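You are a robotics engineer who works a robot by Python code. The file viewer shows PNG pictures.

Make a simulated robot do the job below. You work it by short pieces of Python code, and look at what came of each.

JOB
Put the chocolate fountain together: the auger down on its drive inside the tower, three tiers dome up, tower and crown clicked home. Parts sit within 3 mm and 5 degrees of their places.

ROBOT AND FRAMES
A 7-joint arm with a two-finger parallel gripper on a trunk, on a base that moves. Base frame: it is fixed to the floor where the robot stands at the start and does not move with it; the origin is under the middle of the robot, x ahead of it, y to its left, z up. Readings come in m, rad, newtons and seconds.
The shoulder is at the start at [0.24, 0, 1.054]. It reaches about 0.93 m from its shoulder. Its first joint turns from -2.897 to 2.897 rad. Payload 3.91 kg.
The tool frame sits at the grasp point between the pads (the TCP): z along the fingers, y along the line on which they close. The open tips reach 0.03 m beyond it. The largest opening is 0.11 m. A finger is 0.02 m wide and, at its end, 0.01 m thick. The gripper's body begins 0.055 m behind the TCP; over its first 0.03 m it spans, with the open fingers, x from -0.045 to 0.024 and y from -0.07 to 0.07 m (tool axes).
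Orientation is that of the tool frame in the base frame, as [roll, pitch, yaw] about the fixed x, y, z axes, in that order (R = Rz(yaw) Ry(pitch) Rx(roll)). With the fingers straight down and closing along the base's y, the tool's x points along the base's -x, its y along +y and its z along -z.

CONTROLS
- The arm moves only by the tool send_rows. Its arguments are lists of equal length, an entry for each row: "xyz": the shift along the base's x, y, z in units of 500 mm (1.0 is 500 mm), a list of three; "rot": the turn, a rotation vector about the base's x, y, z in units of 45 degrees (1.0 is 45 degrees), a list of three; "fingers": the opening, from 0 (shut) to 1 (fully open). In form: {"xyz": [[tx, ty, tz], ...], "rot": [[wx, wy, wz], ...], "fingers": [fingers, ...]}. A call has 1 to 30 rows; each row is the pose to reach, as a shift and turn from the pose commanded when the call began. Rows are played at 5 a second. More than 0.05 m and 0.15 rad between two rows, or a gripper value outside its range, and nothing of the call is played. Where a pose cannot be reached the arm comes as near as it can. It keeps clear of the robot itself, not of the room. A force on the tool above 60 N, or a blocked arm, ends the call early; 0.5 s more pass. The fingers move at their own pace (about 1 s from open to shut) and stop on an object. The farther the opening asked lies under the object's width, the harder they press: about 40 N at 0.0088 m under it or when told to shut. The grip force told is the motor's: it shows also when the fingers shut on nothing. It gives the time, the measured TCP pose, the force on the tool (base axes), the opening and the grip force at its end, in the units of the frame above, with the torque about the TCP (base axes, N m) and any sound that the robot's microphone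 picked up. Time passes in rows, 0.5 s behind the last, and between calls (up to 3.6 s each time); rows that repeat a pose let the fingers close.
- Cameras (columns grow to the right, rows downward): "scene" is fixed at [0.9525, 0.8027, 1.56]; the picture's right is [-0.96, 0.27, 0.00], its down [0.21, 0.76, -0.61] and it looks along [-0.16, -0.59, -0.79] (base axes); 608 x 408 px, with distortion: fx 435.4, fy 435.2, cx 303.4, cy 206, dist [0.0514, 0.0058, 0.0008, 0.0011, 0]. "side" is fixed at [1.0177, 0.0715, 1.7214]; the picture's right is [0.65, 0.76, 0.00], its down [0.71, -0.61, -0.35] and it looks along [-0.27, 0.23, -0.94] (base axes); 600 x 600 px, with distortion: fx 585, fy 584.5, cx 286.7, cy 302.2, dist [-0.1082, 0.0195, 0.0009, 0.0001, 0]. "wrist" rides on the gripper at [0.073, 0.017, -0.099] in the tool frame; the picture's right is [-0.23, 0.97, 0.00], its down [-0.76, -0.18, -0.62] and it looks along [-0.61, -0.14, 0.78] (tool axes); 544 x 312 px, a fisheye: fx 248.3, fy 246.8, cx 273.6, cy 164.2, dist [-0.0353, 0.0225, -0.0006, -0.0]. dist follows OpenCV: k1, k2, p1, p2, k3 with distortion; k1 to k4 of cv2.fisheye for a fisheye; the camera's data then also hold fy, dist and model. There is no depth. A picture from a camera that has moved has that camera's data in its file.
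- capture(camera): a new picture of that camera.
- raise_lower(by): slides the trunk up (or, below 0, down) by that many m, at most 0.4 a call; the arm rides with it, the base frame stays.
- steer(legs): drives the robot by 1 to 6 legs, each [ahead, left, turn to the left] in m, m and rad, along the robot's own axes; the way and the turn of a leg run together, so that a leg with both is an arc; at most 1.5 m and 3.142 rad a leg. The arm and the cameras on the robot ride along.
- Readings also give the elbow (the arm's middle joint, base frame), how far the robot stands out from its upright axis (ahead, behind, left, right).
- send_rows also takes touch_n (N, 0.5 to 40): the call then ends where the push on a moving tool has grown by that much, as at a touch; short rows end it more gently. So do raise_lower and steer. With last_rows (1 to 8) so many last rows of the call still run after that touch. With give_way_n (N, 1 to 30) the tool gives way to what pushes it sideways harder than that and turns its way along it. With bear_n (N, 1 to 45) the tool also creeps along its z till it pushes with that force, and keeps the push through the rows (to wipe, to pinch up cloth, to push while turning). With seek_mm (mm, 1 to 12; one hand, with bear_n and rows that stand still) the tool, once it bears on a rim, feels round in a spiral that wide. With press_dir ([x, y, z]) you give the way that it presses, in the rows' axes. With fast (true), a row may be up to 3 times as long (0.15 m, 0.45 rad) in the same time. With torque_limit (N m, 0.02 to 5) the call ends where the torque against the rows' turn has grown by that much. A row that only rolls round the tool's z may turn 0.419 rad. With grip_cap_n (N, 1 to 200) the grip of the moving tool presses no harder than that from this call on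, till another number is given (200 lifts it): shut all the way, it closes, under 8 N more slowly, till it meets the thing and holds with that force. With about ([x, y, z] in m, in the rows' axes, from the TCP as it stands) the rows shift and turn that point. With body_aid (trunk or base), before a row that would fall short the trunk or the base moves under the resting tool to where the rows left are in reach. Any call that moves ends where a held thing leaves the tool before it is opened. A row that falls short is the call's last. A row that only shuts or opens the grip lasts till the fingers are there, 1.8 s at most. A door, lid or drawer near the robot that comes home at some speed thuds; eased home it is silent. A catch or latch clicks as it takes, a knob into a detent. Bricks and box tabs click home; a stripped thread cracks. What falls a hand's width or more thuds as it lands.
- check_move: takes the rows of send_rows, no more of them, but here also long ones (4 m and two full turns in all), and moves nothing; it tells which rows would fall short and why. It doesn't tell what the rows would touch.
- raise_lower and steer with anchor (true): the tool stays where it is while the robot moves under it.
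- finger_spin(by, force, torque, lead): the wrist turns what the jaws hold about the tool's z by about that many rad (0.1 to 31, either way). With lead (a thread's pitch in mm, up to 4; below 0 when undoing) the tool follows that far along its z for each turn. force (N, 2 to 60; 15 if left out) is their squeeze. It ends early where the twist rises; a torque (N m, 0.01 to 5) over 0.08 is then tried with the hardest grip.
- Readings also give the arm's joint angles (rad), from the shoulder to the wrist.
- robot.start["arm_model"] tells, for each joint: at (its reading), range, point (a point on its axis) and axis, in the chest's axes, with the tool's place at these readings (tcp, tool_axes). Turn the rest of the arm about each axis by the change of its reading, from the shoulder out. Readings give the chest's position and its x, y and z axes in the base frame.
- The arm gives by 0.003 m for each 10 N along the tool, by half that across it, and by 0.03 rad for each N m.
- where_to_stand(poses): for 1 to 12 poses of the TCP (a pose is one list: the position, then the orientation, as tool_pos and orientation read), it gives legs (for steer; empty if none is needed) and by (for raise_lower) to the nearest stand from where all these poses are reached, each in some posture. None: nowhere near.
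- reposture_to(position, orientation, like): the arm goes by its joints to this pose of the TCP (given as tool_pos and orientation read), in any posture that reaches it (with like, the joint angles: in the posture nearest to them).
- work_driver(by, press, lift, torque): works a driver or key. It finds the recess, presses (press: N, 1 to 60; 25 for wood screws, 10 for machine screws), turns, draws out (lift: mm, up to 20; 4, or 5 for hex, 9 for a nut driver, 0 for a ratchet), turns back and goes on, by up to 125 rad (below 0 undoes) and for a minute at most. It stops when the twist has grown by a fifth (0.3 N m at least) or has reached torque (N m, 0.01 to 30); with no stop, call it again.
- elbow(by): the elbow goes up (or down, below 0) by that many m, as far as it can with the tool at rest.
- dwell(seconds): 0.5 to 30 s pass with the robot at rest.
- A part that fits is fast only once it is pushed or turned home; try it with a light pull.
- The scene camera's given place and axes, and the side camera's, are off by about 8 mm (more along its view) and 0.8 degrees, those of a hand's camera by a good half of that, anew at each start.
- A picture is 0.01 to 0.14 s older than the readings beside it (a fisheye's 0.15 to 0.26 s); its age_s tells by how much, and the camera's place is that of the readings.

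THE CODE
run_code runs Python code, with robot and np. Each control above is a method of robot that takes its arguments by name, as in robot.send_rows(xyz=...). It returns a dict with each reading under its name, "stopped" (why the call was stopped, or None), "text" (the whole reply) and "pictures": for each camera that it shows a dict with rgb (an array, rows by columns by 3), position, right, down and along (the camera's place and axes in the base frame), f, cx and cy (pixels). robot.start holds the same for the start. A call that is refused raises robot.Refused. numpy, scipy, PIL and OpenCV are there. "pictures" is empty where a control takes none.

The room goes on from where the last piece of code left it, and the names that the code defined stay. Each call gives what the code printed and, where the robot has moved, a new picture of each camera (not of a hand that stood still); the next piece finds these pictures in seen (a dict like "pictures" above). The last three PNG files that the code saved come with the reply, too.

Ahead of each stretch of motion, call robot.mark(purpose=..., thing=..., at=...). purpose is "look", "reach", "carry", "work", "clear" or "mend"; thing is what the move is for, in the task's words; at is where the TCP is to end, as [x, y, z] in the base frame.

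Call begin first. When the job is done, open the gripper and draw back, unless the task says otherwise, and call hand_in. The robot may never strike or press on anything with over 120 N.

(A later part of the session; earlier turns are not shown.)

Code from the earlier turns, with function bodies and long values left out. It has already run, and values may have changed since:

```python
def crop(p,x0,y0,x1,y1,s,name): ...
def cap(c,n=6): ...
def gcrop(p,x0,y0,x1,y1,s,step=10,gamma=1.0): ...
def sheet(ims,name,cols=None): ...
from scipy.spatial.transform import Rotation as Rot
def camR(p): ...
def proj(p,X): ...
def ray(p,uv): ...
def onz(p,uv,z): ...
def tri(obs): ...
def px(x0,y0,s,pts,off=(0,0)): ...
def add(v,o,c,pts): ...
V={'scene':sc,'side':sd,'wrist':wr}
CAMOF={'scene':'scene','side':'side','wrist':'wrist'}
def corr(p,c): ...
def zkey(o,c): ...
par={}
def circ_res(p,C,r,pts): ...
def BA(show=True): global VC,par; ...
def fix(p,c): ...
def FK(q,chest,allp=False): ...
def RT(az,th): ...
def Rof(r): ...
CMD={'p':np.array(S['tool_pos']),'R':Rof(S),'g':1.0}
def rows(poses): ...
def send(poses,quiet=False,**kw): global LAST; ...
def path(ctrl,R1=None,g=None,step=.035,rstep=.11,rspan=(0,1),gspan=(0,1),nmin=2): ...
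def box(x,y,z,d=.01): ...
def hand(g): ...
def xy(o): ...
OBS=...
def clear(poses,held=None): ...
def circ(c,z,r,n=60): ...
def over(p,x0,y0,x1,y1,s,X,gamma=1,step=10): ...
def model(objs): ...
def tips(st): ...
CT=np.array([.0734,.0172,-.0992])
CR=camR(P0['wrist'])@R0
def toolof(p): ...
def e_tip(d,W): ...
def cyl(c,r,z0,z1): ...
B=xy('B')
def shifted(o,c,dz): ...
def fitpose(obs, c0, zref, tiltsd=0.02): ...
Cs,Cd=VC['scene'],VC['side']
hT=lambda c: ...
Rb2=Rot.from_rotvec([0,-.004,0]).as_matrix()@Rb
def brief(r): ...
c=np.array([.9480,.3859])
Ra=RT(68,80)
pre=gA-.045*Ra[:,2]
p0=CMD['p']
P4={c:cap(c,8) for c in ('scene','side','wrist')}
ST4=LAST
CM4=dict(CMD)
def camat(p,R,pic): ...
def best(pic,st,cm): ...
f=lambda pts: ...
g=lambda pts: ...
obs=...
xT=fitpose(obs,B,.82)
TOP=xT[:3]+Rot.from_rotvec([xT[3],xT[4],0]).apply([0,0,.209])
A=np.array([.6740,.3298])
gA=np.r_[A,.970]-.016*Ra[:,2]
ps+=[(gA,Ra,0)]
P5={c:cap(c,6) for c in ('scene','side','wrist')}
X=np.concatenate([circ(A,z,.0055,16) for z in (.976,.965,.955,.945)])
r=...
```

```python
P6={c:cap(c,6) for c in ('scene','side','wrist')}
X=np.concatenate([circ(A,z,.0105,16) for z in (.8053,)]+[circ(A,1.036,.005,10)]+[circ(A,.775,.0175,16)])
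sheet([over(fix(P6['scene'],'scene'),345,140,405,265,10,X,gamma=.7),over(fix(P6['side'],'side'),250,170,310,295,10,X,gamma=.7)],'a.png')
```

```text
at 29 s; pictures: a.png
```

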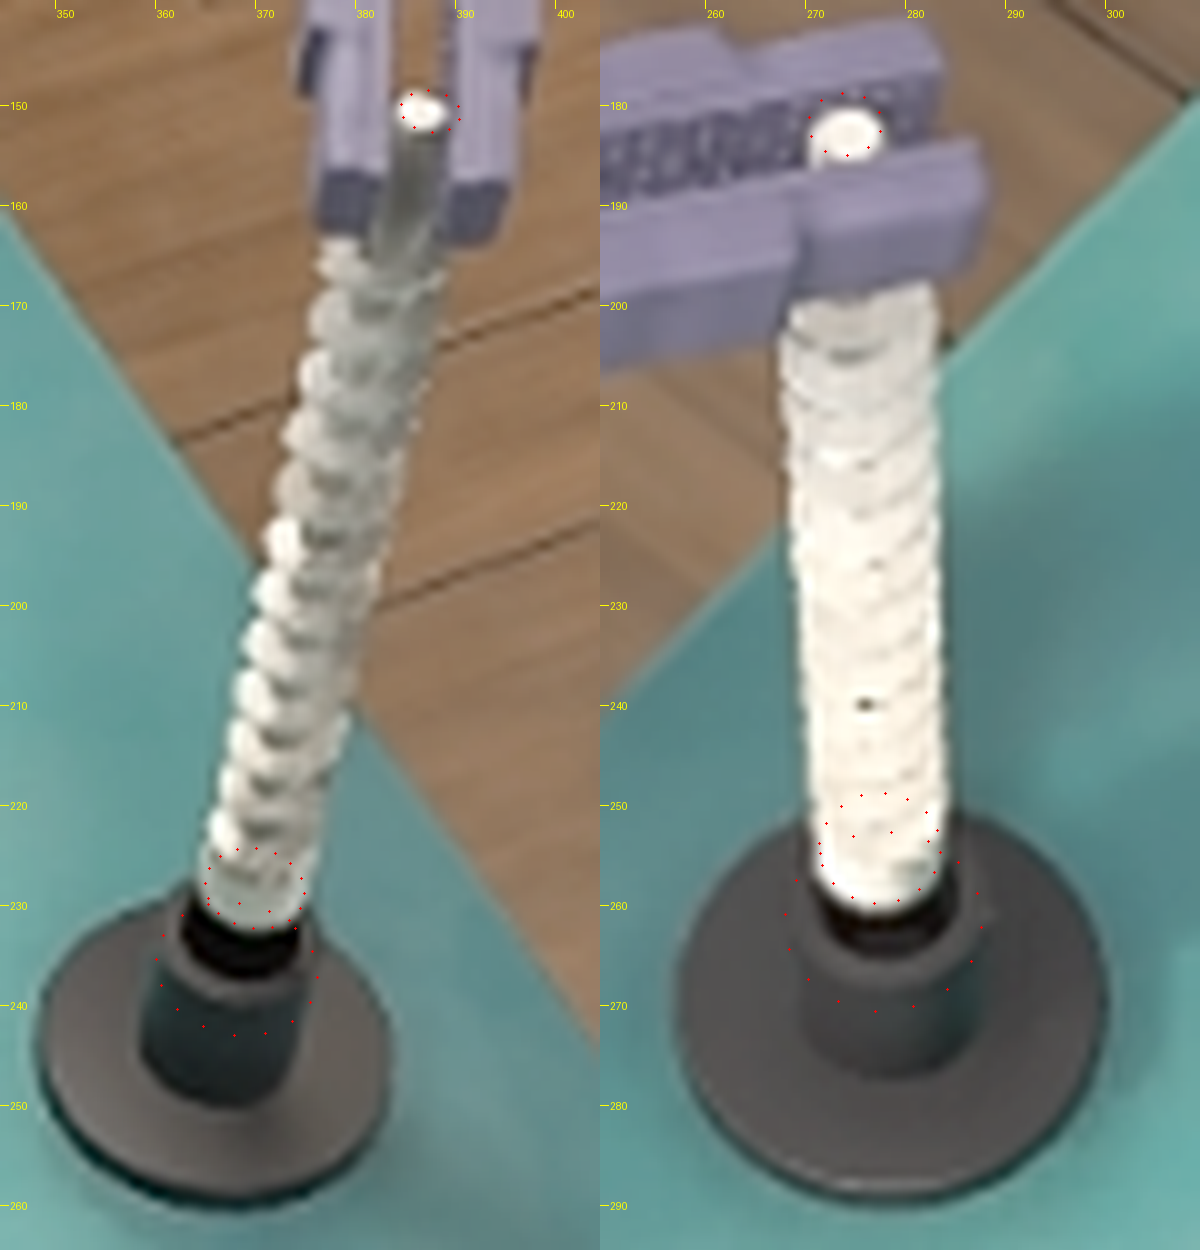

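```python
OBS['A']=(xy('A'),.04,.79)
held=cyl(A,.011,.804,1.035)
Ra2=RT(45,80);tgt=np.r_[TOP[:2],1.261]-.016*Ra2[:,2]
p0=CMD['p']
ps=path([p0+[0,0,.05],p0+[.11,.02,.25],tgt+[-.01,0,.035],tgt],Ra2,rspan=(.05,.9),step=.033)
if clear(ps,held)>.004: send(ps)
P7={c:cap(c,6) for c in ('scene','side','wrist')}
X=np.concatenate([circ(TOP,1.261-.2255,.011,16),circ(TOP,1.267,.005,10),circ(TOP,1.0275,.0126,20)])
sheet([over(fix(P7['scene'],'scene'),185,70,265,225,8,X,gamma=.8),over(fix(P7['side'],'side'),420,200,550,325,9,X,gamma=.8)],'a.png')
```

```text
17 rows; clearance {'A': 0.019, 'B': 0.139, 'S': 0.217, 'M': 0.124, 'L': 0.303, 'C': 0.328, 'tab': 0.069, 'T': 0.006} every row is in reach
time: 32.5 | tool_pos: [0.9367, 0.3751, 1.264] | orientation: [-3.111, -1.399, 0.754] | contact_force: [0.0, 0.6, -1.3] | torque: [-0.02, 0.01, 0.02] | finger_gap: 0.0098 | grasp_force: 39.8 | joint angles: [0.096, 1.67, -0.979, 1.114, -2.054, 0.771, 0.257] | elbow: [0.5982, -0.0024, 1.1088] | joints allow a turn about the tool's z of: [3.316, -3.316] | chest position: [0.1399, 0.0011, 1.0549]
  err mm [-0.1  0.7  0.2] rot mrad [ 5.7  1.7 -1.3]
at 33 s; pictures: scene, wrist, side
```

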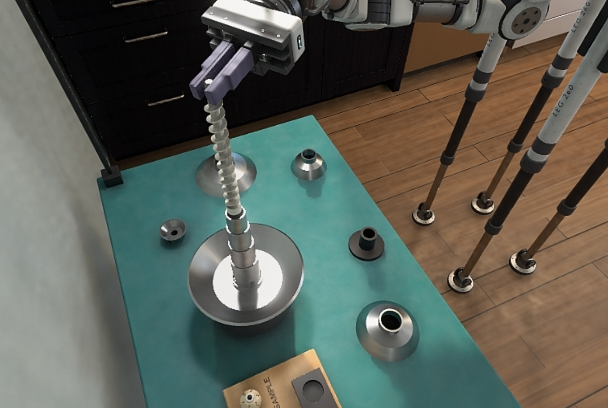

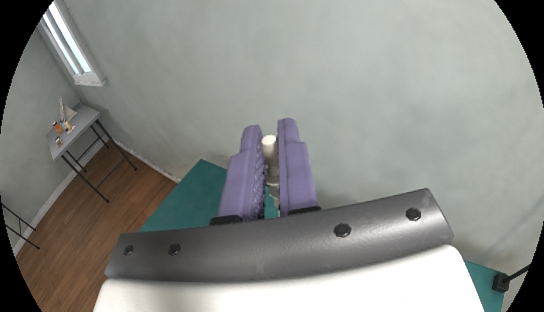

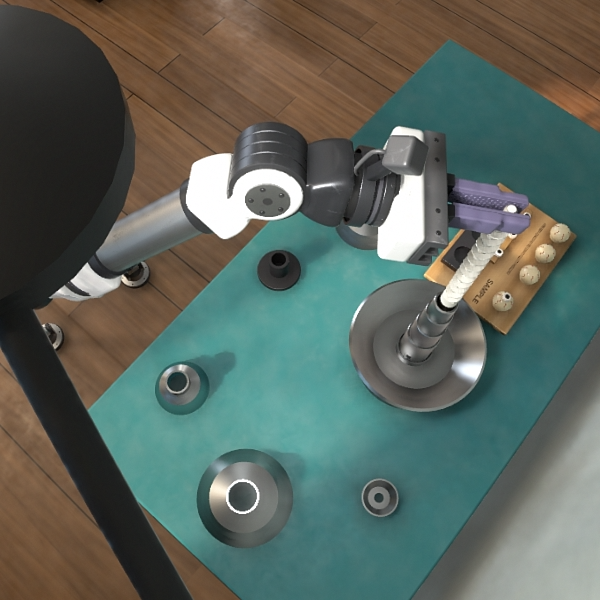

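```python
sheet([over(fix(P7['scene'],'scene'),215,185,255,225,16,X,gamma=1),over(fix(P7['side'],'side'),428,278,468,318,16,X,gamma=1),over(fix(P7['scene'],'scene'),190,65,230,105,16,X),over(fix(P7['side'],'side'),490,190,530,230,16,X)],'e.png',2)
```

```text
at 33 s; pictures: e.png
```

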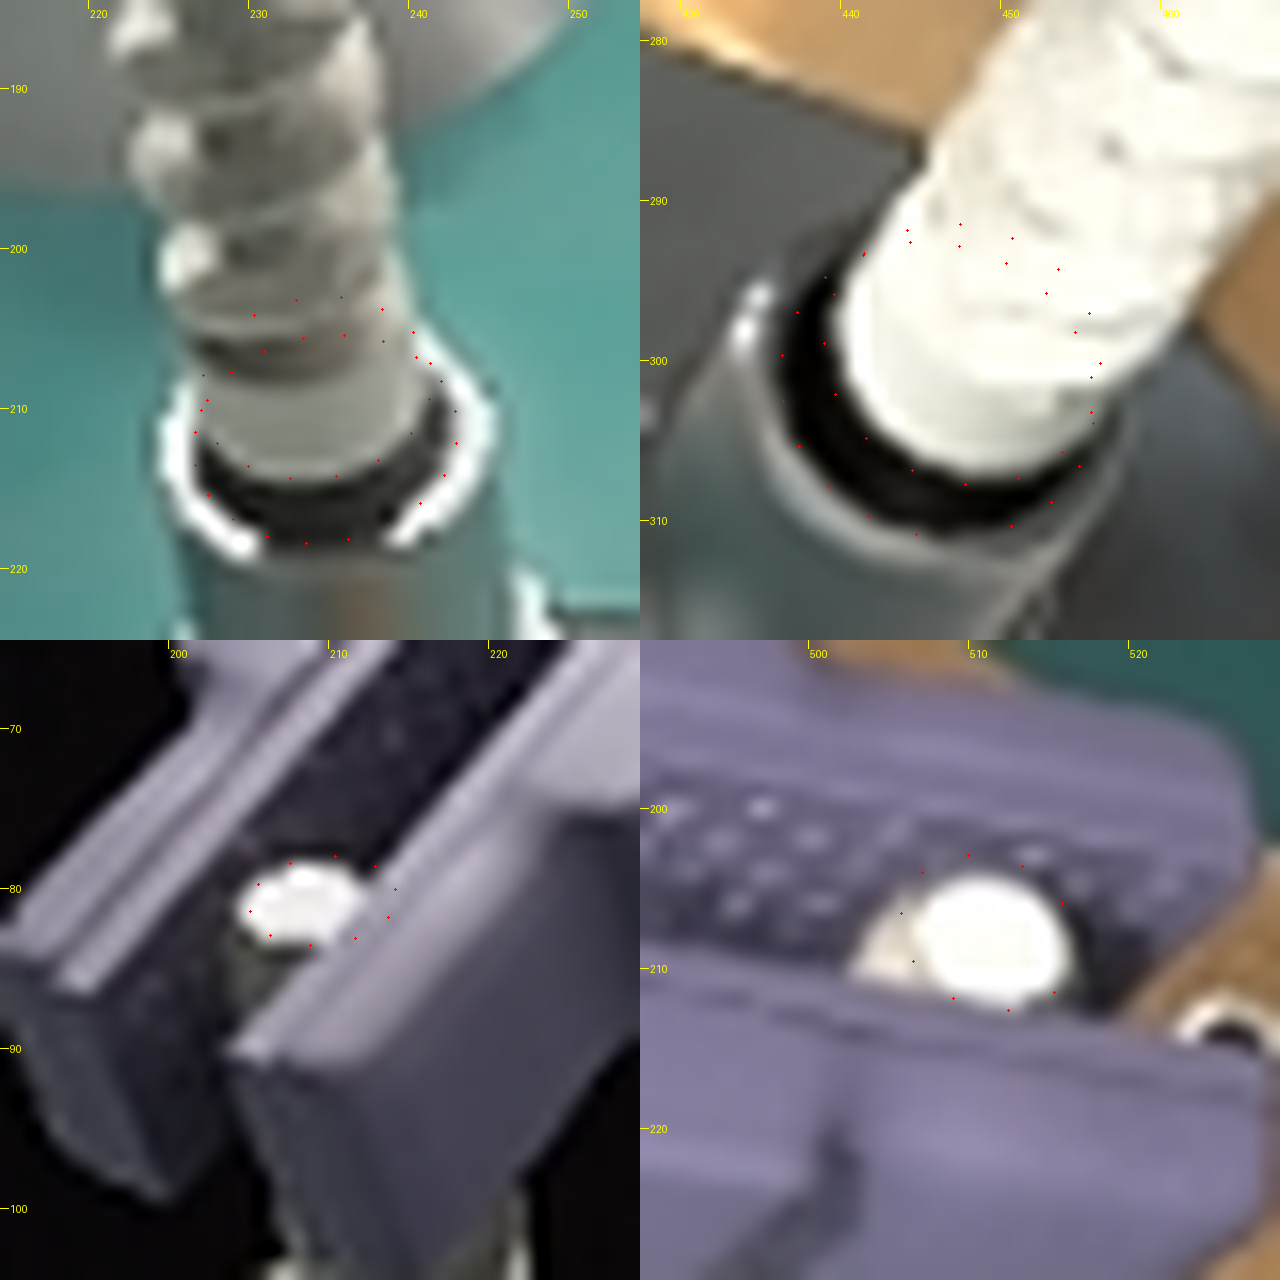

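```python
off=-.016*Ra2[:,2];ca=np.array([.9478,.3850])
at=lambda z:np.r_[ca,z]+off
r=send([(at(z),Ra2,0) for z in (1.257,1.252,1.247,1.242)],quiet=True,touch_n=3);brief(r)
if not r['stopped'] and r['contact_force'][2]<1.5:
    ca=np.array([.9478,.3853])
    r=send(path([at(1.068)],step=.018),quiet=True);brief(r)
    if not r['stopped'] and r['contact_force'][2]<2:
        r=send([(at(z),Ra2,0) for z in np.linspace(1.064,1.040,8)],quiet=True,touch_n=4);brief(r)
P8={c:cap(c,6) for c in ('scene','side','wrist')}
X=np.concatenate([circ(TOP,1.05,.005,10),circ(TOP,1.0275,.0126,20)])
sheet([over(fix(P8['scene'],'scene'),215,185,255,225,16,X),over(fix(P8['wrist'],'wrist'),225,110,325,215,6,X)],'e.png',2)
```

```text
t 33.8 cmd [ 936.7  373.9 1244.8] pos [ 935.9  375.2 1245.6] F [-0.6, -0.4, 0.1] T [-0.01, -0.02, 0.02] gap 0.0098 None []
t 36.7 cmd [ 936.7  374.2 1070.8] pos [ 937.6  374.8 1072. ] F [0.1, -0.9, -0.8] T [-0.03, 0.01, -0.02] gap 0.0098 None []
t 38.7 cmd [ 936.7  374.2 1042.8] pos [ 936.2  374.  1045. ] F [-0.2, 0.1, 2.5] T [0.08, 0.01, 0.01] gap 0.0098 None []
at 39 s; pictures: scene, wrist, side, e.png
```

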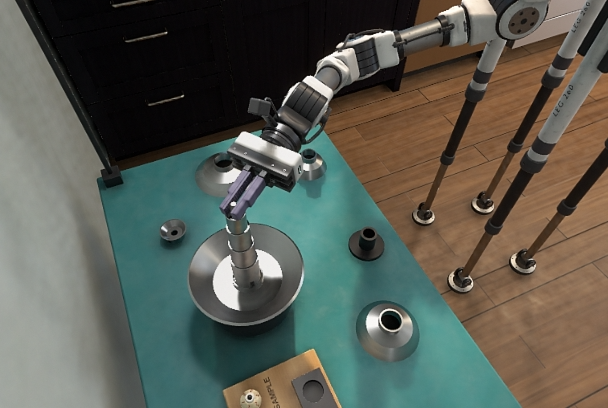

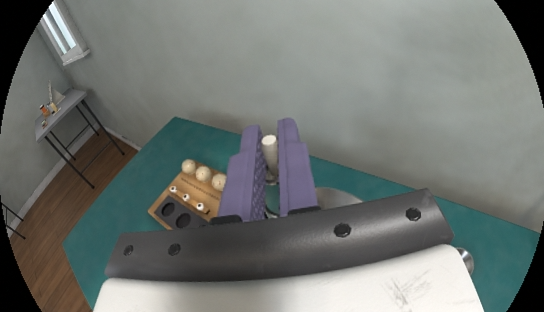

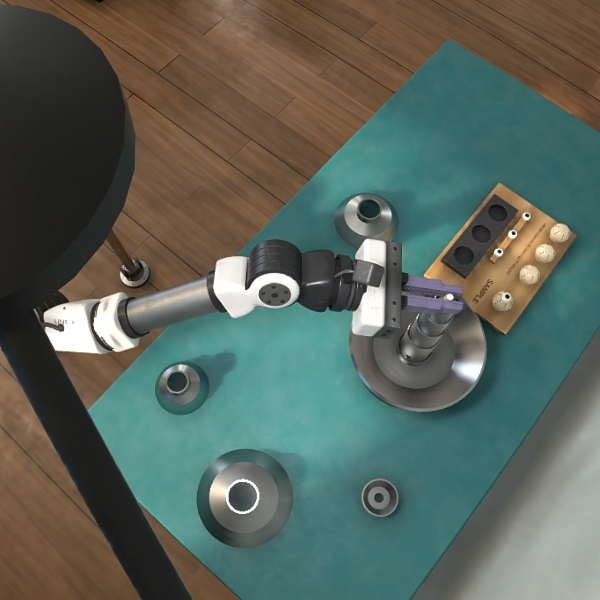

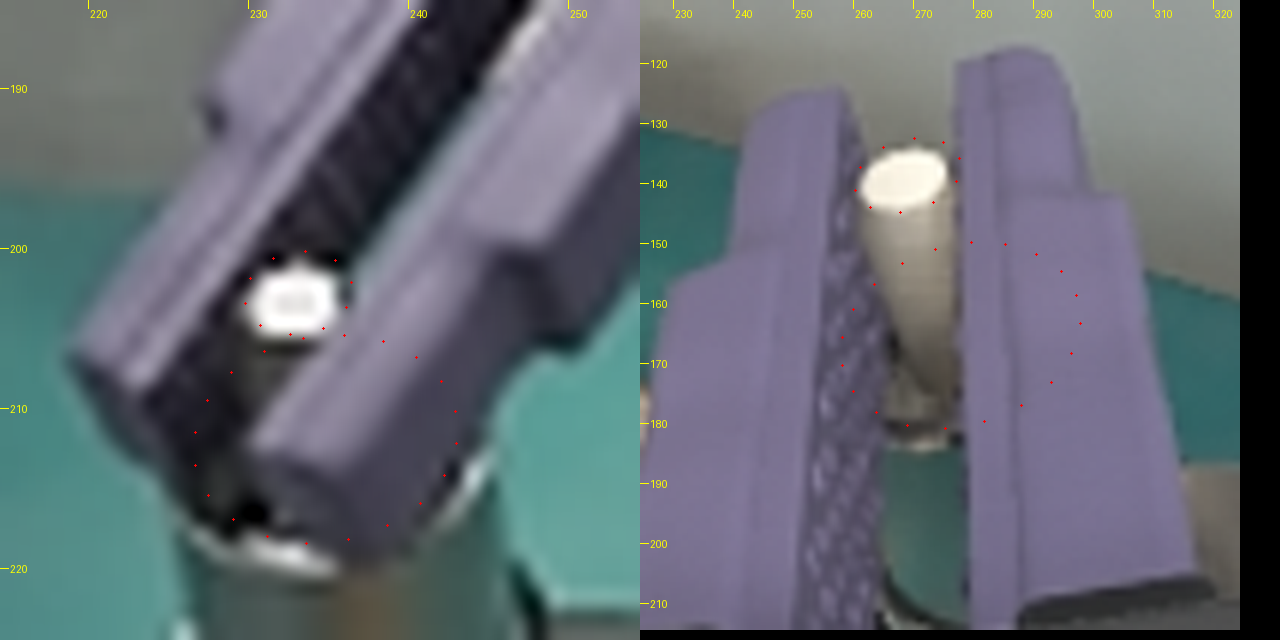

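```python
robot.mark(purpose='clear',thing='auger',at=(CMD['p']-.06*CMD['R'][:,2]).tolist())
r=send([(at(1.0425),Ra2,.3)],quiet=True);brief(r)
OBS['T']=(B,.0187,1.0275);OBS['Ag']=(B,.006,1.05)
Rl=RT(30,70);E=.018;gL=np.r_[xy('L'),.7845]-E*Rl[:,2];pre=gL-.04*Rl[:,2]+[0,0,.025]
p0=CMD['p']
ps=path([p0-.10*Ra2[:,2],pre-.03*Rl[:,2]+[0,0,.12],pre],Rl,.72,rspan=(.1,.9),gspan=(.1,.7))
if clear(ps)>.002 and r['finger_gap']>.025:
    robot.mark(purpose='reach',thing='large tier',at=gL.tolist());send(ps)
P9={c:cap(c,8) for c in ('scene','side','wrist')};ST9=LAST;CM9=dict(CMD)
cam=camat(*best(P9['wrist'],ST9,CM9),P9['wrist'])
over(cam,170,50,390,220,6,model('L')).save('f.png')
X=np.concatenate([circ(TOP,1.049,.005,10),circ(TOP,1.0275,.0126,20)])
sheet([over(fix(P9['scene'],'scene'),215,185,255,225,16,X),over(fix(P9['side'],'side'),428,278,468,318,16,X)],'e.png',2)
```

```text
t 39.5 cmd [ 936.7  374.2 1045.3] pos [ 936.4  374.1 1044.6] F [-0.2, 0.3, -0.1] T [-0.01, 0.01, -0.03] gap 0.0328 None []
19 rows; clearance {'A': 0.228, 'B': 0.156, 'S': 0.023, 'M': 0.258, 'L': 0.023, 'C': 0.205, 'tab': 0.066, 'T': 0.004, 'Ag': 0.01} every row is in reach
time: 43.9 | tool_pos: [0.8975, 0.0037, 0.8304] | orientation: [3.133, -1.22, 0.536] | contact_force: [-0.2, 0.0, 0.9] | torque: [0.01, 0.0, -0.02] | finger_gap: 0.078 | grasp_force: 0.1 | joint angles: [1.089, 0.939, -1.421, 1.726, -2.175, 0.562, -0.016] | elbow: [0.4075, -0.2417, 0.8467] | joints allow a turn about the tool's z of: [3.491, -4.189] | chest position: [0.1406, -0.0008, 1.0545]
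  err mm [1.8 0.2 1.1] rot mrad [-3.4  0.   4.3]
at 44 s; pictures: scene, wrist, side, f.png, e.png
```

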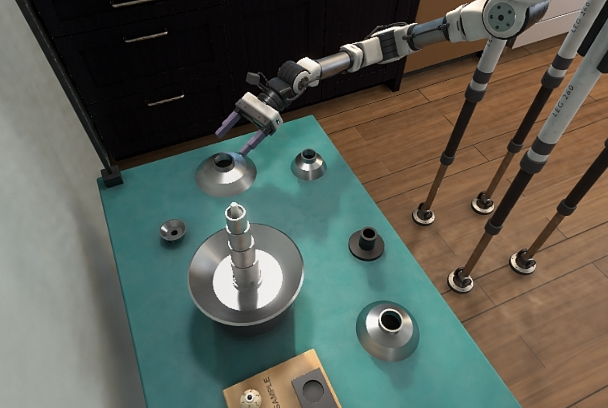

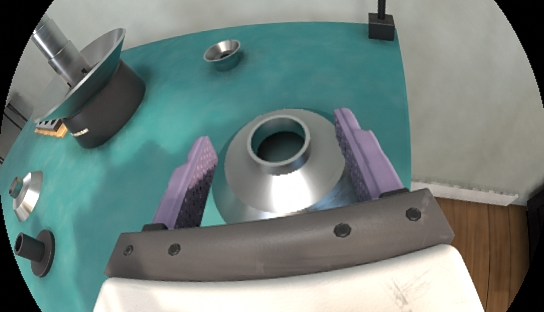

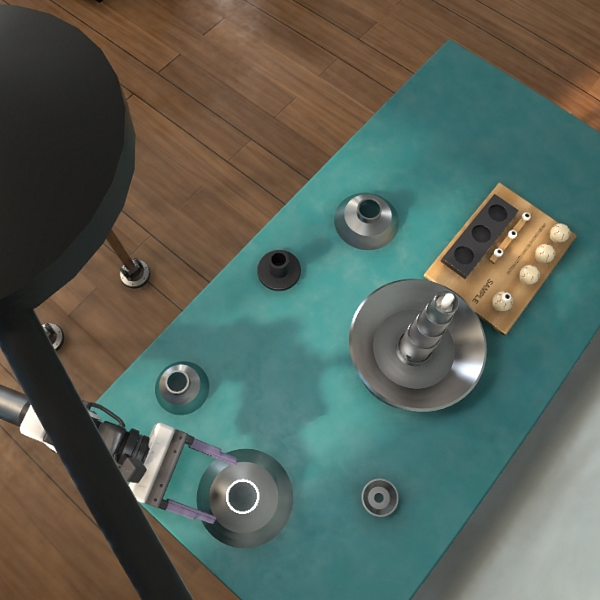

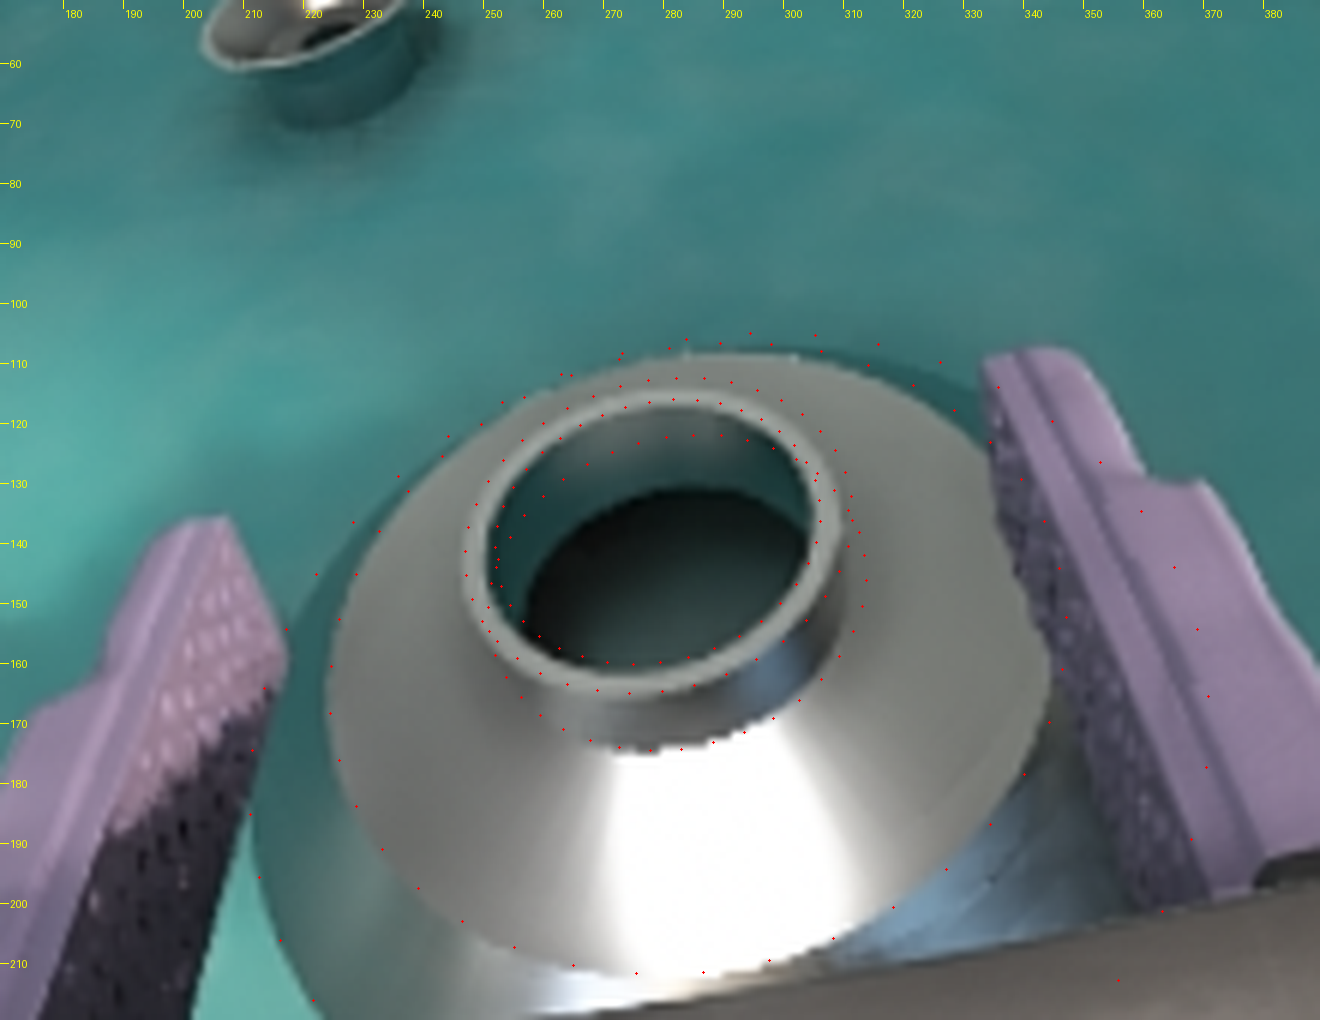

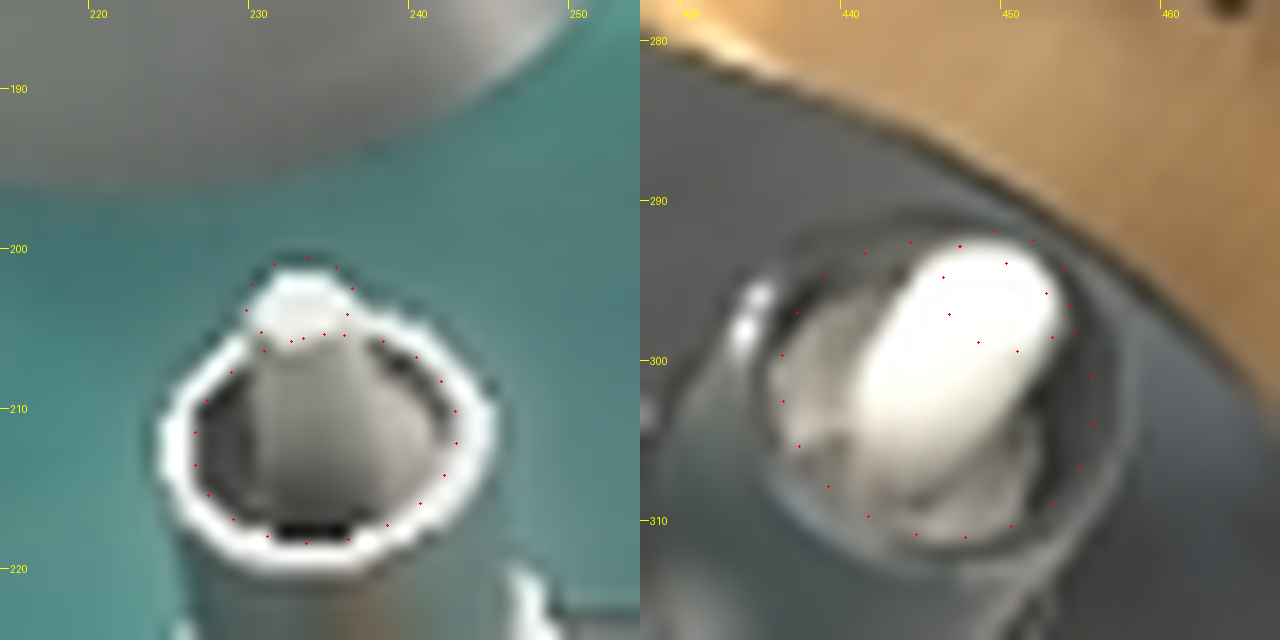

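```python
def rawcam(p,R,pic):
    q=dict(pic);q['position']=p+R@CT;q['right'],q['down'],q['along']=CR@R.T;return q
V['w9']=rawcam(*best(P9['wrist'],ST9,CM9),P9['wrist']);CAMOF['w9']='wrist'
f=lambda pts:px(170,50,6,pts)
add('w9','L','in',f([(486,555),(545,450),(680,405),(780,445),(816,520),(760,630),(630,673),(525,640)]))
add('w9','L','out',f([(462,555),(530,436),(680,386),(800,432),(841,520),(775,647),(630,696),(510,658)]))
add('w9','L','neck',f([(560,735),(650,753),(770,718),(840,630)]))
add('w9','L','mid',f([(325,690),(420,480),(600,375),(760,352),(940,410),(1052,660),(990,830),(850,935),(650,980),(450,915)]))
add('w9','L','inbot',f([(528,610),(580,525),(700,486),(800,525)]))
add('w9','C','bot',f([(265,100),(320,131),(390,108),(422,60)]))
add('w9','C','top',f([(200,42),(240,73),(330,56),(400,10)]))
parold=dict(par)
BA()
sheet([over(VC['w9'],195,30,255,80,16,model('C'))],'g.png')
```

```text
rms 1.0603816011891154 max 4.666861165866654
scene0 -6.8±1.5; scene1 0.2±1.8; scene2 -1.6±1.0; scene3 -2.9±1.9; scene4 -7.9±1.5; scene5 7.5±1.1; side0 -5.4±1.6; side1 5.4±1.5; side2 2.7±0.7; side3 0.4±1.6; side4 6.0±1.7; side5 -3.3±0.9; wrist0 1.3±0.2; wrist1 -2.0±0.3; wrist2 -3.8±0.4; wrist3 -4.4±0.9; wrist4 -1.8±0.7; wrist5 2.1±0.5; xL 941.7±0.3; yL 31.2±0.2; tab 739.6±0.5; rL_bot 77.8±0.2; zL_mid 760.9±0.4; rL_mid 54.3±0.1; zL_in 783.9±0.4; rL_in 22.1±0.1; xS 733.4±0.3; yS 63.5±0.3; rS_bot 46.6±0.2; zS_mid 763.5±0.9; rS_mid 34.7±0.2; zS_in 786.9±0.8; rS_in 16.3±0.2; xM 703.4±0.4; yM 522.4±0.5; rM_bot 61.9±0.2; zM_mid 762.0±0.7; rM_mid 44.5±0.2; zM_in 783.9±0.6; rM_in 18.9±0.2; rL_out 25.6±0.1; rS_out 19.9±0.4; rM_out 22.8±0.4; xT 671.0±0.2; yT 220.6±0.3; zT_in 948.2±0.3; rT_in 12.6±0.1; rT_out 15.8±0.1; zT_s3 911.9±0.4; rT_s3 18.5±0.1; zT_s2 866.4±0.5; rT_s2 21.6±0.2; zT_s1 817.8±0.7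; rT_s1 24.7±0.2; rT_bot 24.2±0.2; xA 674.8±0.4; yA 329.1±0.4; zA_disc 745.7±0.8; rA_disc 39.5±0.2; xC 1081.5±0.5; yC 192.0±0.4; zC_top 765.2±0.5; rC_top 29.6±0.2; zC_hole 752.3±1.1; rC_hole 7.4±0.2; xB 947.1±0.4; yB 384.4±0.4; zB_rin 832.1±0.5; rB_rin 26.9±0.2; zB_rbot 818.7±0.7; rB_rbot 29.8±0.3; zB_floor 817.0±0.6; rB_floor 66.2±0.2; zB_rim 849.3±0.9; rB_rim 107.9±0.3; zA_tip 974.6±0.9; zB_pin 820.7±1.9; tipz 29.1±0.4; tipx 9.3±0.2; rC_bot 22.1±0.4; zL_neck 770.0±0.9; rL_neck 26.1±0.4; zL_inbot 765.4±1.1; rL_inbot 22.0±0.6
at 44 s; pictures: g.png
```

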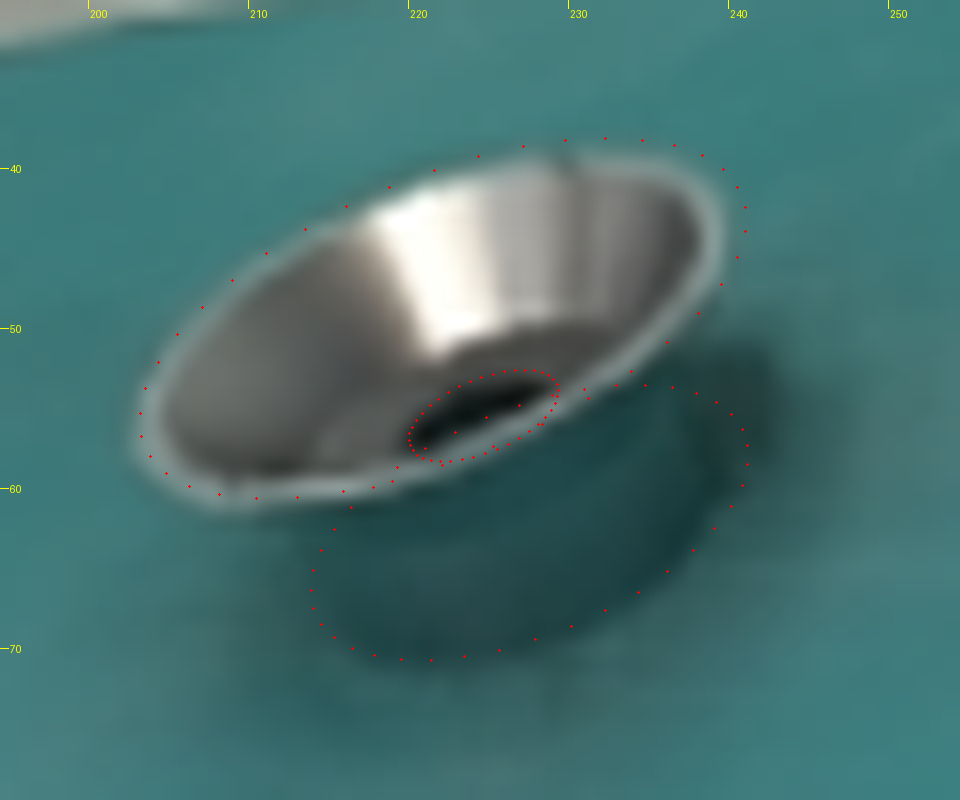

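```python
gL=np.r_[xy('L')+[-.0005,0],.7838]-E*Rl[:,2]
ps=path([gL+[0,0,.012],gL],Rl,.6,step=.015)
r=send(ps,quiet=True);brief(r)
if abs(r['contact_force'][2])<2:
    r=send([(gL,Rl,0)]);
P10={c:cap(c,8) for c in ('scene','side','wrist')};ST10=LAST;CM10=dict(CMD)
cam=camat(*best(P10['wrist'],ST10,CM10),P10['wrist'])
over(cam,180,80,380,220,7,model('L')).save('f.png')
```

```text
t 45.2 cmd [926.5  22.7 790. ] pos [927.2  24.7 790.7] F [-0.2, -0.3, -0.7] T [0.02, 0.01, 0.0] gap 0.067 None []
time: 46.4 | tool_pos: [0.9271, 0.0246, 0.7908] | orientation: [3.132, -1.22, 0.534] | contact_force: [0.4, -0.2, 1.6] | mean force: [0.15, 0.21, 1.11] | torque: [-0.02, 0.07, -0.1] | finger_gap: 0.0505 | grasp_force: 39.7 | joint angles: [0.977, 0.918, -1.417, 1.571, -2.183, 0.473, -0.054] | elbow: [0.4303, -0.2188, 0.8401] | joints allow a turn about the tool's z of: [3.665, -4.014] | chest position: [0.1404, -0.0008, 1.0545]
  err mm [0.6 1.9 0.8] rot mrad [-3.7 -0.2  1.4]
at 46 s; pictures: scene, wrist, side, f.png
```

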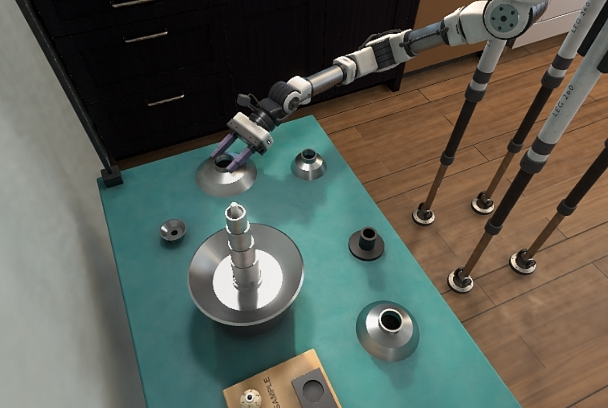

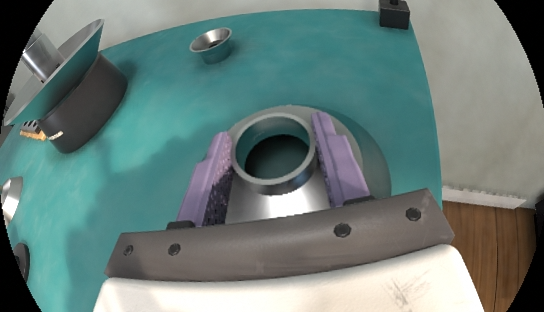

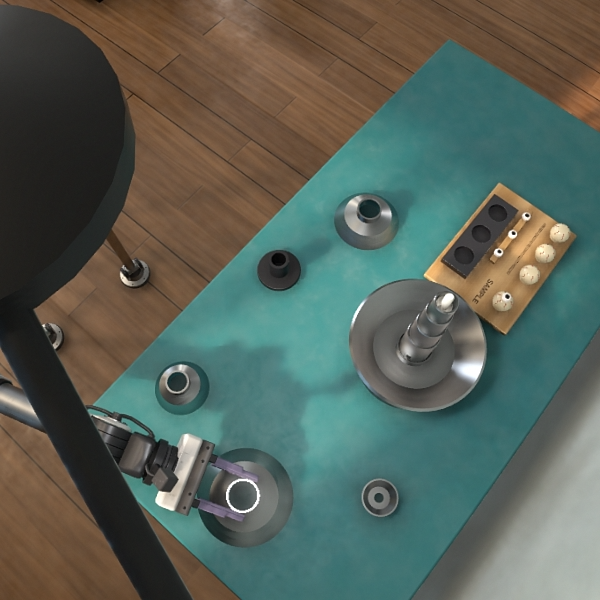

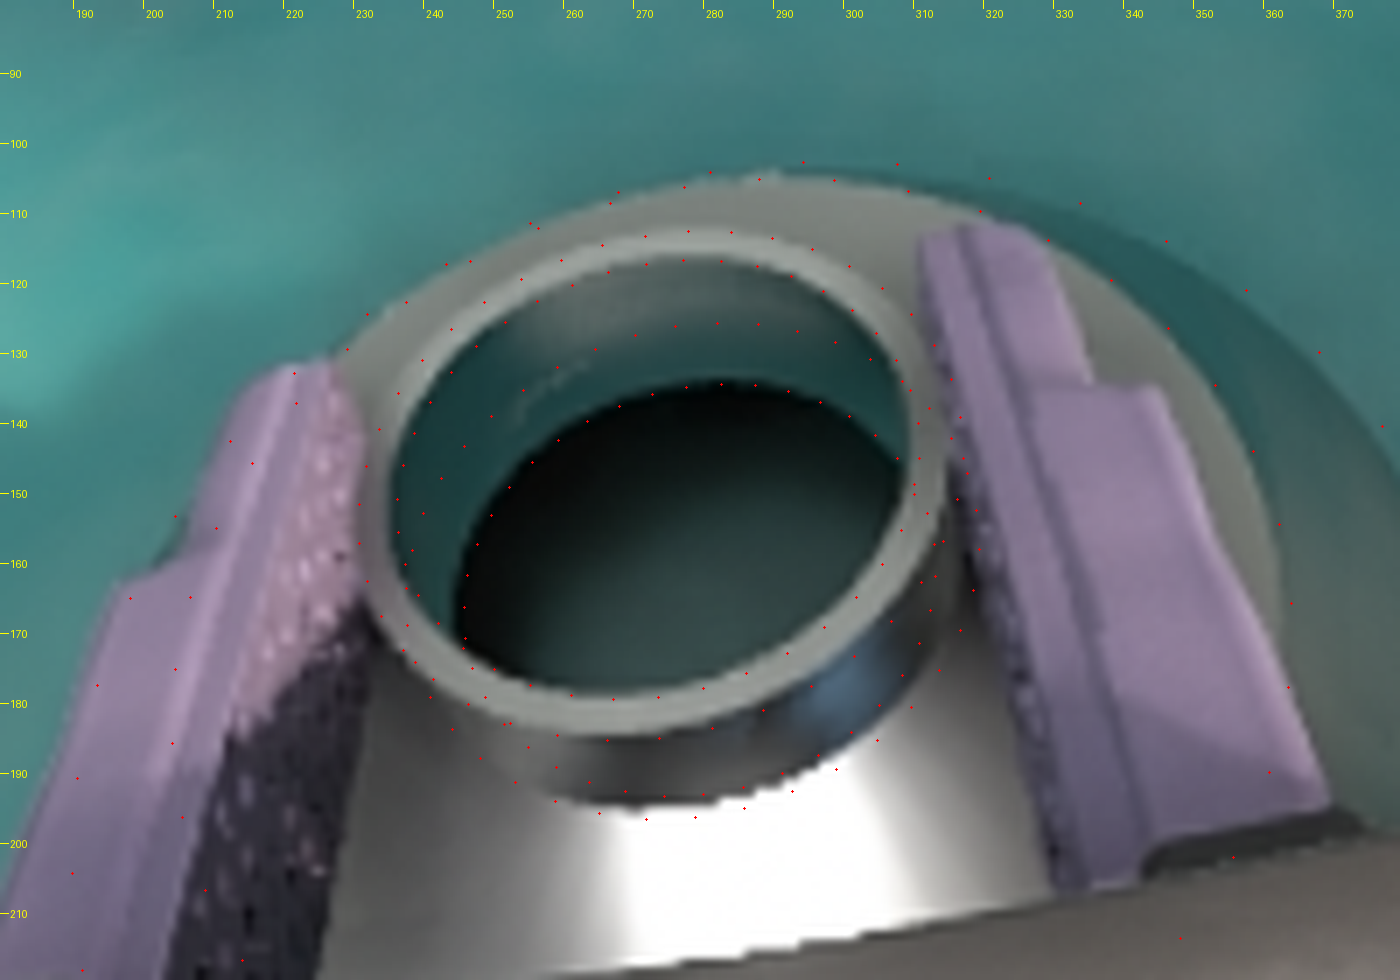

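```python
def inhand(pic,obs,c0,z0,tiltsd=.02):
    cam=camat(CMD['p'],CMD['R'],pic)
    x=fitpose([(cam,dz,r,pts) for dz,r,pts in obs],c0,z0,tiltsd);h=CMD['R'].T@(x[:3]-CMD['p']);print('in hand',(h*1000).round(1));return h,x
f=lambda pts:px(180,80,7,pts)
hL,x=inhand(P10['wrist'],[(0,.0221,f([(388,500),(470,335),(680,254),(850,312),(910,435),(825,615),(610,694),(450,635)])),(0,.0256,f([(470,298),(690,226),(880,297),(948,450),(830,665),(610,736),(430,678)])),(-.0185,.022,f([(455,590),(540,450),(720,380),(870,430)]))],xy('L'),.784,.005)
OBS.pop('L');OBS['T']=(B,.016,1.0275)
held=np.r_[cyl(xy('L'),.078,.7405,.7405),cyl(xy('L'),.054,.761,.761),cyl(xy('L'),.022,.766,.784)]
Rl2=RT(42,70);F=np.array([.9476,.3850])
atL=lambda z,c=F:np.r_[c,z]-Rl2@hL
p0=CMD['p']
ps=path([p0+[0,0,.05],p0+[0,.10,.33],atL(1.135)+[0,-.04,0],atL(1.135),atL(1.07),atL(1.028)],Rl2,rspan=(.05,.75),step=.032)
if clear(ps,held)>.002:
    robot.mark(purpose='carry',thing='large tier',at=atL(.916).tolist());send(ps)
P11={c:cap(c,8) for c in ('scene','side','wrist')};ST11=LAST;CM11=dict(CMD)
cam=camat(CMD['p'],CMD['R'],P11['wrist'])
over(cam,215,95,335,205,10,np.r_[circ(F,1.028,.0221),circ(F,1.028,.0256),circ(F,1.0275,.0158),circ(F,1.0275,.0126)]).save('f.png')
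```

```text
fit [941.3  31.3 783.5   3.8  -1.9] sd [0.2 0.2 0.4 4.5 4.1] rms 1.11
in hand [-0.2 -0.  18.3]
27 rows; clearance {'A': 0.244, 'B': 0.134, 'S': 0.009, 'M': 0.242, 'C': 0.105, 'tab': 0.004, 'T': -0.009, 'Ag': -0.005} every row is in reach
at 46 s; pictures: scene, wrist, side, f.png
```

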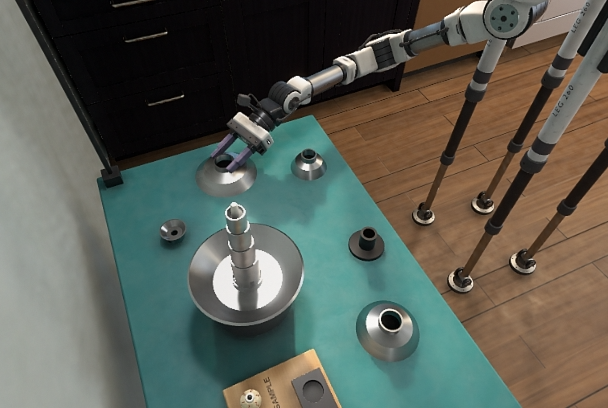

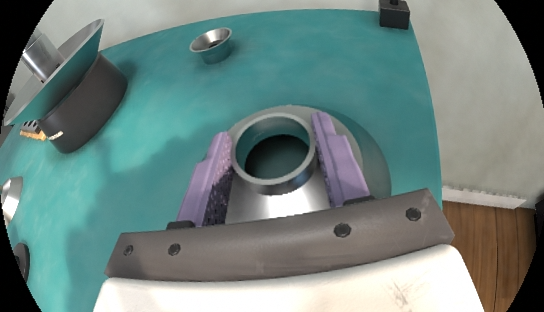

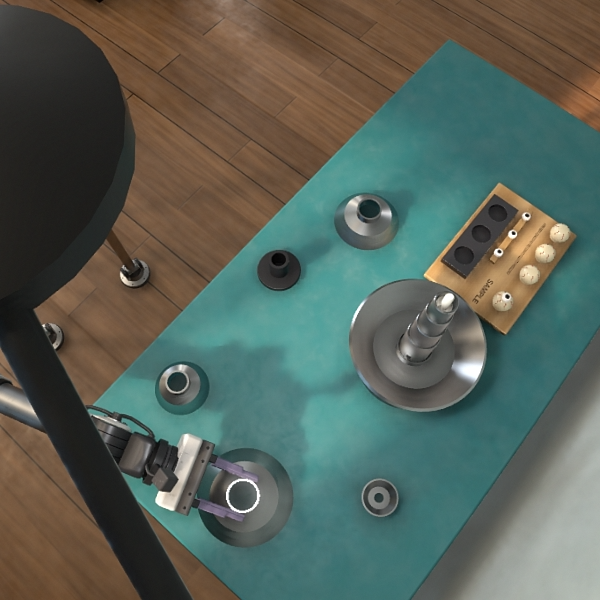

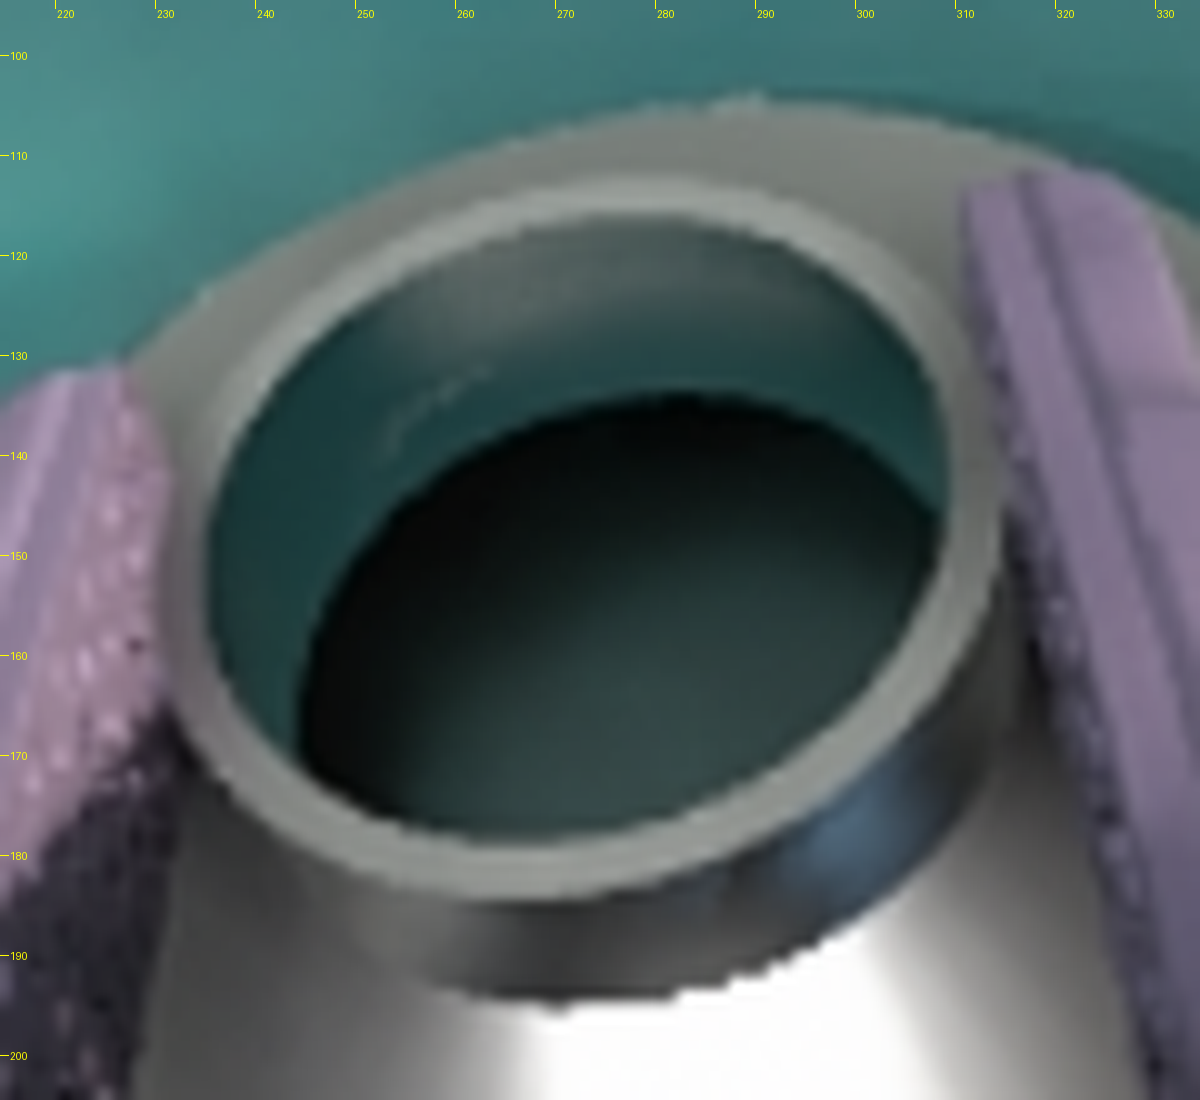

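```python
ps=path([p0+[0,0,.05],p0+[0,.10,.35],atL(1.128)+[0,-.04,0],atL(1.128),atL(1.07),atL(1.028)],Rl2,rspan=(.05,.75),step=.032)
print(np.array([p+R@hL for p,R,g in ps]).round(3)[10:].tolist())
print([round(clear([q],held),3) for q in ps[-10:]] if clear(ps,held)<=.002 else 'ok')
```

```text
[[0.941, 0.109, 1.044], [0.941, 0.126, 1.071], [0.941, 0.147, 1.095], [0.942, 0.172, 1.114], [0.942, 0.201, 1.126], [0.944, 0.233, 1.131], [0.945, 0.265, 1.13], [0.946, 0.297, 1.129], [0.947, 0.329, 1.129], [0.948, 0.361, 1.128], [0.948, 0.384, 1.113], [0.948, 0.385, 1.087], [0.948, 0.385, 1.066], [0.948, 0.385, 1.049], [0.948, 0.385, 1.037], [0.948, 0.385, 1.03], [0.948, 0.385, 1.028]]
27 rows; clearance {'A': 0.244, 'B': 0.134, 'S': 0.009, 'M': 0.242, 'C': 0.105, 'tab': 0.004, 'T': -0.009, 'Ag': -0.005} every row is in reach
1 rows; clearance {'A': 0.335, 'B': 0.235, 'S': 0.355, 'M': 0.355, 'C': 0.323, 'tab': 0.346, 'T': 0.059, 'Ag': 0.038} every row is in reach
1 rows; clearance {'A': 0.334, 'B': 0.235, 'S': 0.365, 'M': 0.344, 'C': 0.327, 'tab': 0.346, 'T': 0.059, 'Ag': 0.04} every row is in reach
1 rows; clearance {'A': 0.334, 'B': 0.234, 'S': 0.371, 'M': 0.335, 'C': 0.333, 'tab': 0.345, 'T': 0.069, 'Ag': 0.059} every row is in reach
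1 rows; clearance {'A': 0.322, 'B': 0.219, 'S': 0.363, 'M': 0.316, 'C': 0.325, 'tab': 0.33, 'T': 0.068, 'Ag': 0.047} every row is in reach
1 rows; clearance {'A': 0.298, 'B': 0.193, 'S': 0.339, 'M': 0.292, 'C': 0.302, 'tab': 0.304, 'T': 0.042, 'Ag': 0.024} every row is in reach
1 rows; clearance {'A': 0.278, 'B': 0.172, 'S': 0.319, 'M': 0.274, 'C': 0.283, 'tab': 0.283, 'T': 0.022, 'Ag': 0.003} every row is in reach
1 rows; clearance {'A': 0.263, 'B': 0.155, 'S': 0.304, 'M': 0.26, 'C': 0.268, 'tab': 0.266, 'T': 0.007, 'Ag': -0.004} every row is in reach
1 rows; clearance {'A': 0.252, 'B': 0.143, 'S': 0.292, 'M': 0.25, 'C': 0.258, 'tab': 0.254, 'T': -0.003, 'Ag': -0.005} every row is in reach
1 rows; clearance {'A': 0.246, 'B': 0.136, 'S': 0.286, 'M': 0.244, 'C': 0.252, 'tab': 0.247, 'T': -0.009, 'Ag': -0.005} every row is in reach
1 rows; clearance {'A': 0.244, 'B': 0.134, 'S': 0.284, 'M': 0.242, 'C': 0.249, 'tab': 0.245, 'T': -0.009, 'Ag': -0.005} every row is in reach
[np.float64(0.038), np.float64(0.04), np.float64(0.059), np.float64(0.047), np.float64(0.024), np.float64(0.003), np.float64(-0.004), np.float64(-0.005), np.float64(-0.009), np.float64(-0.009)]
at 46 s; pictures: scene, wrist, side
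```

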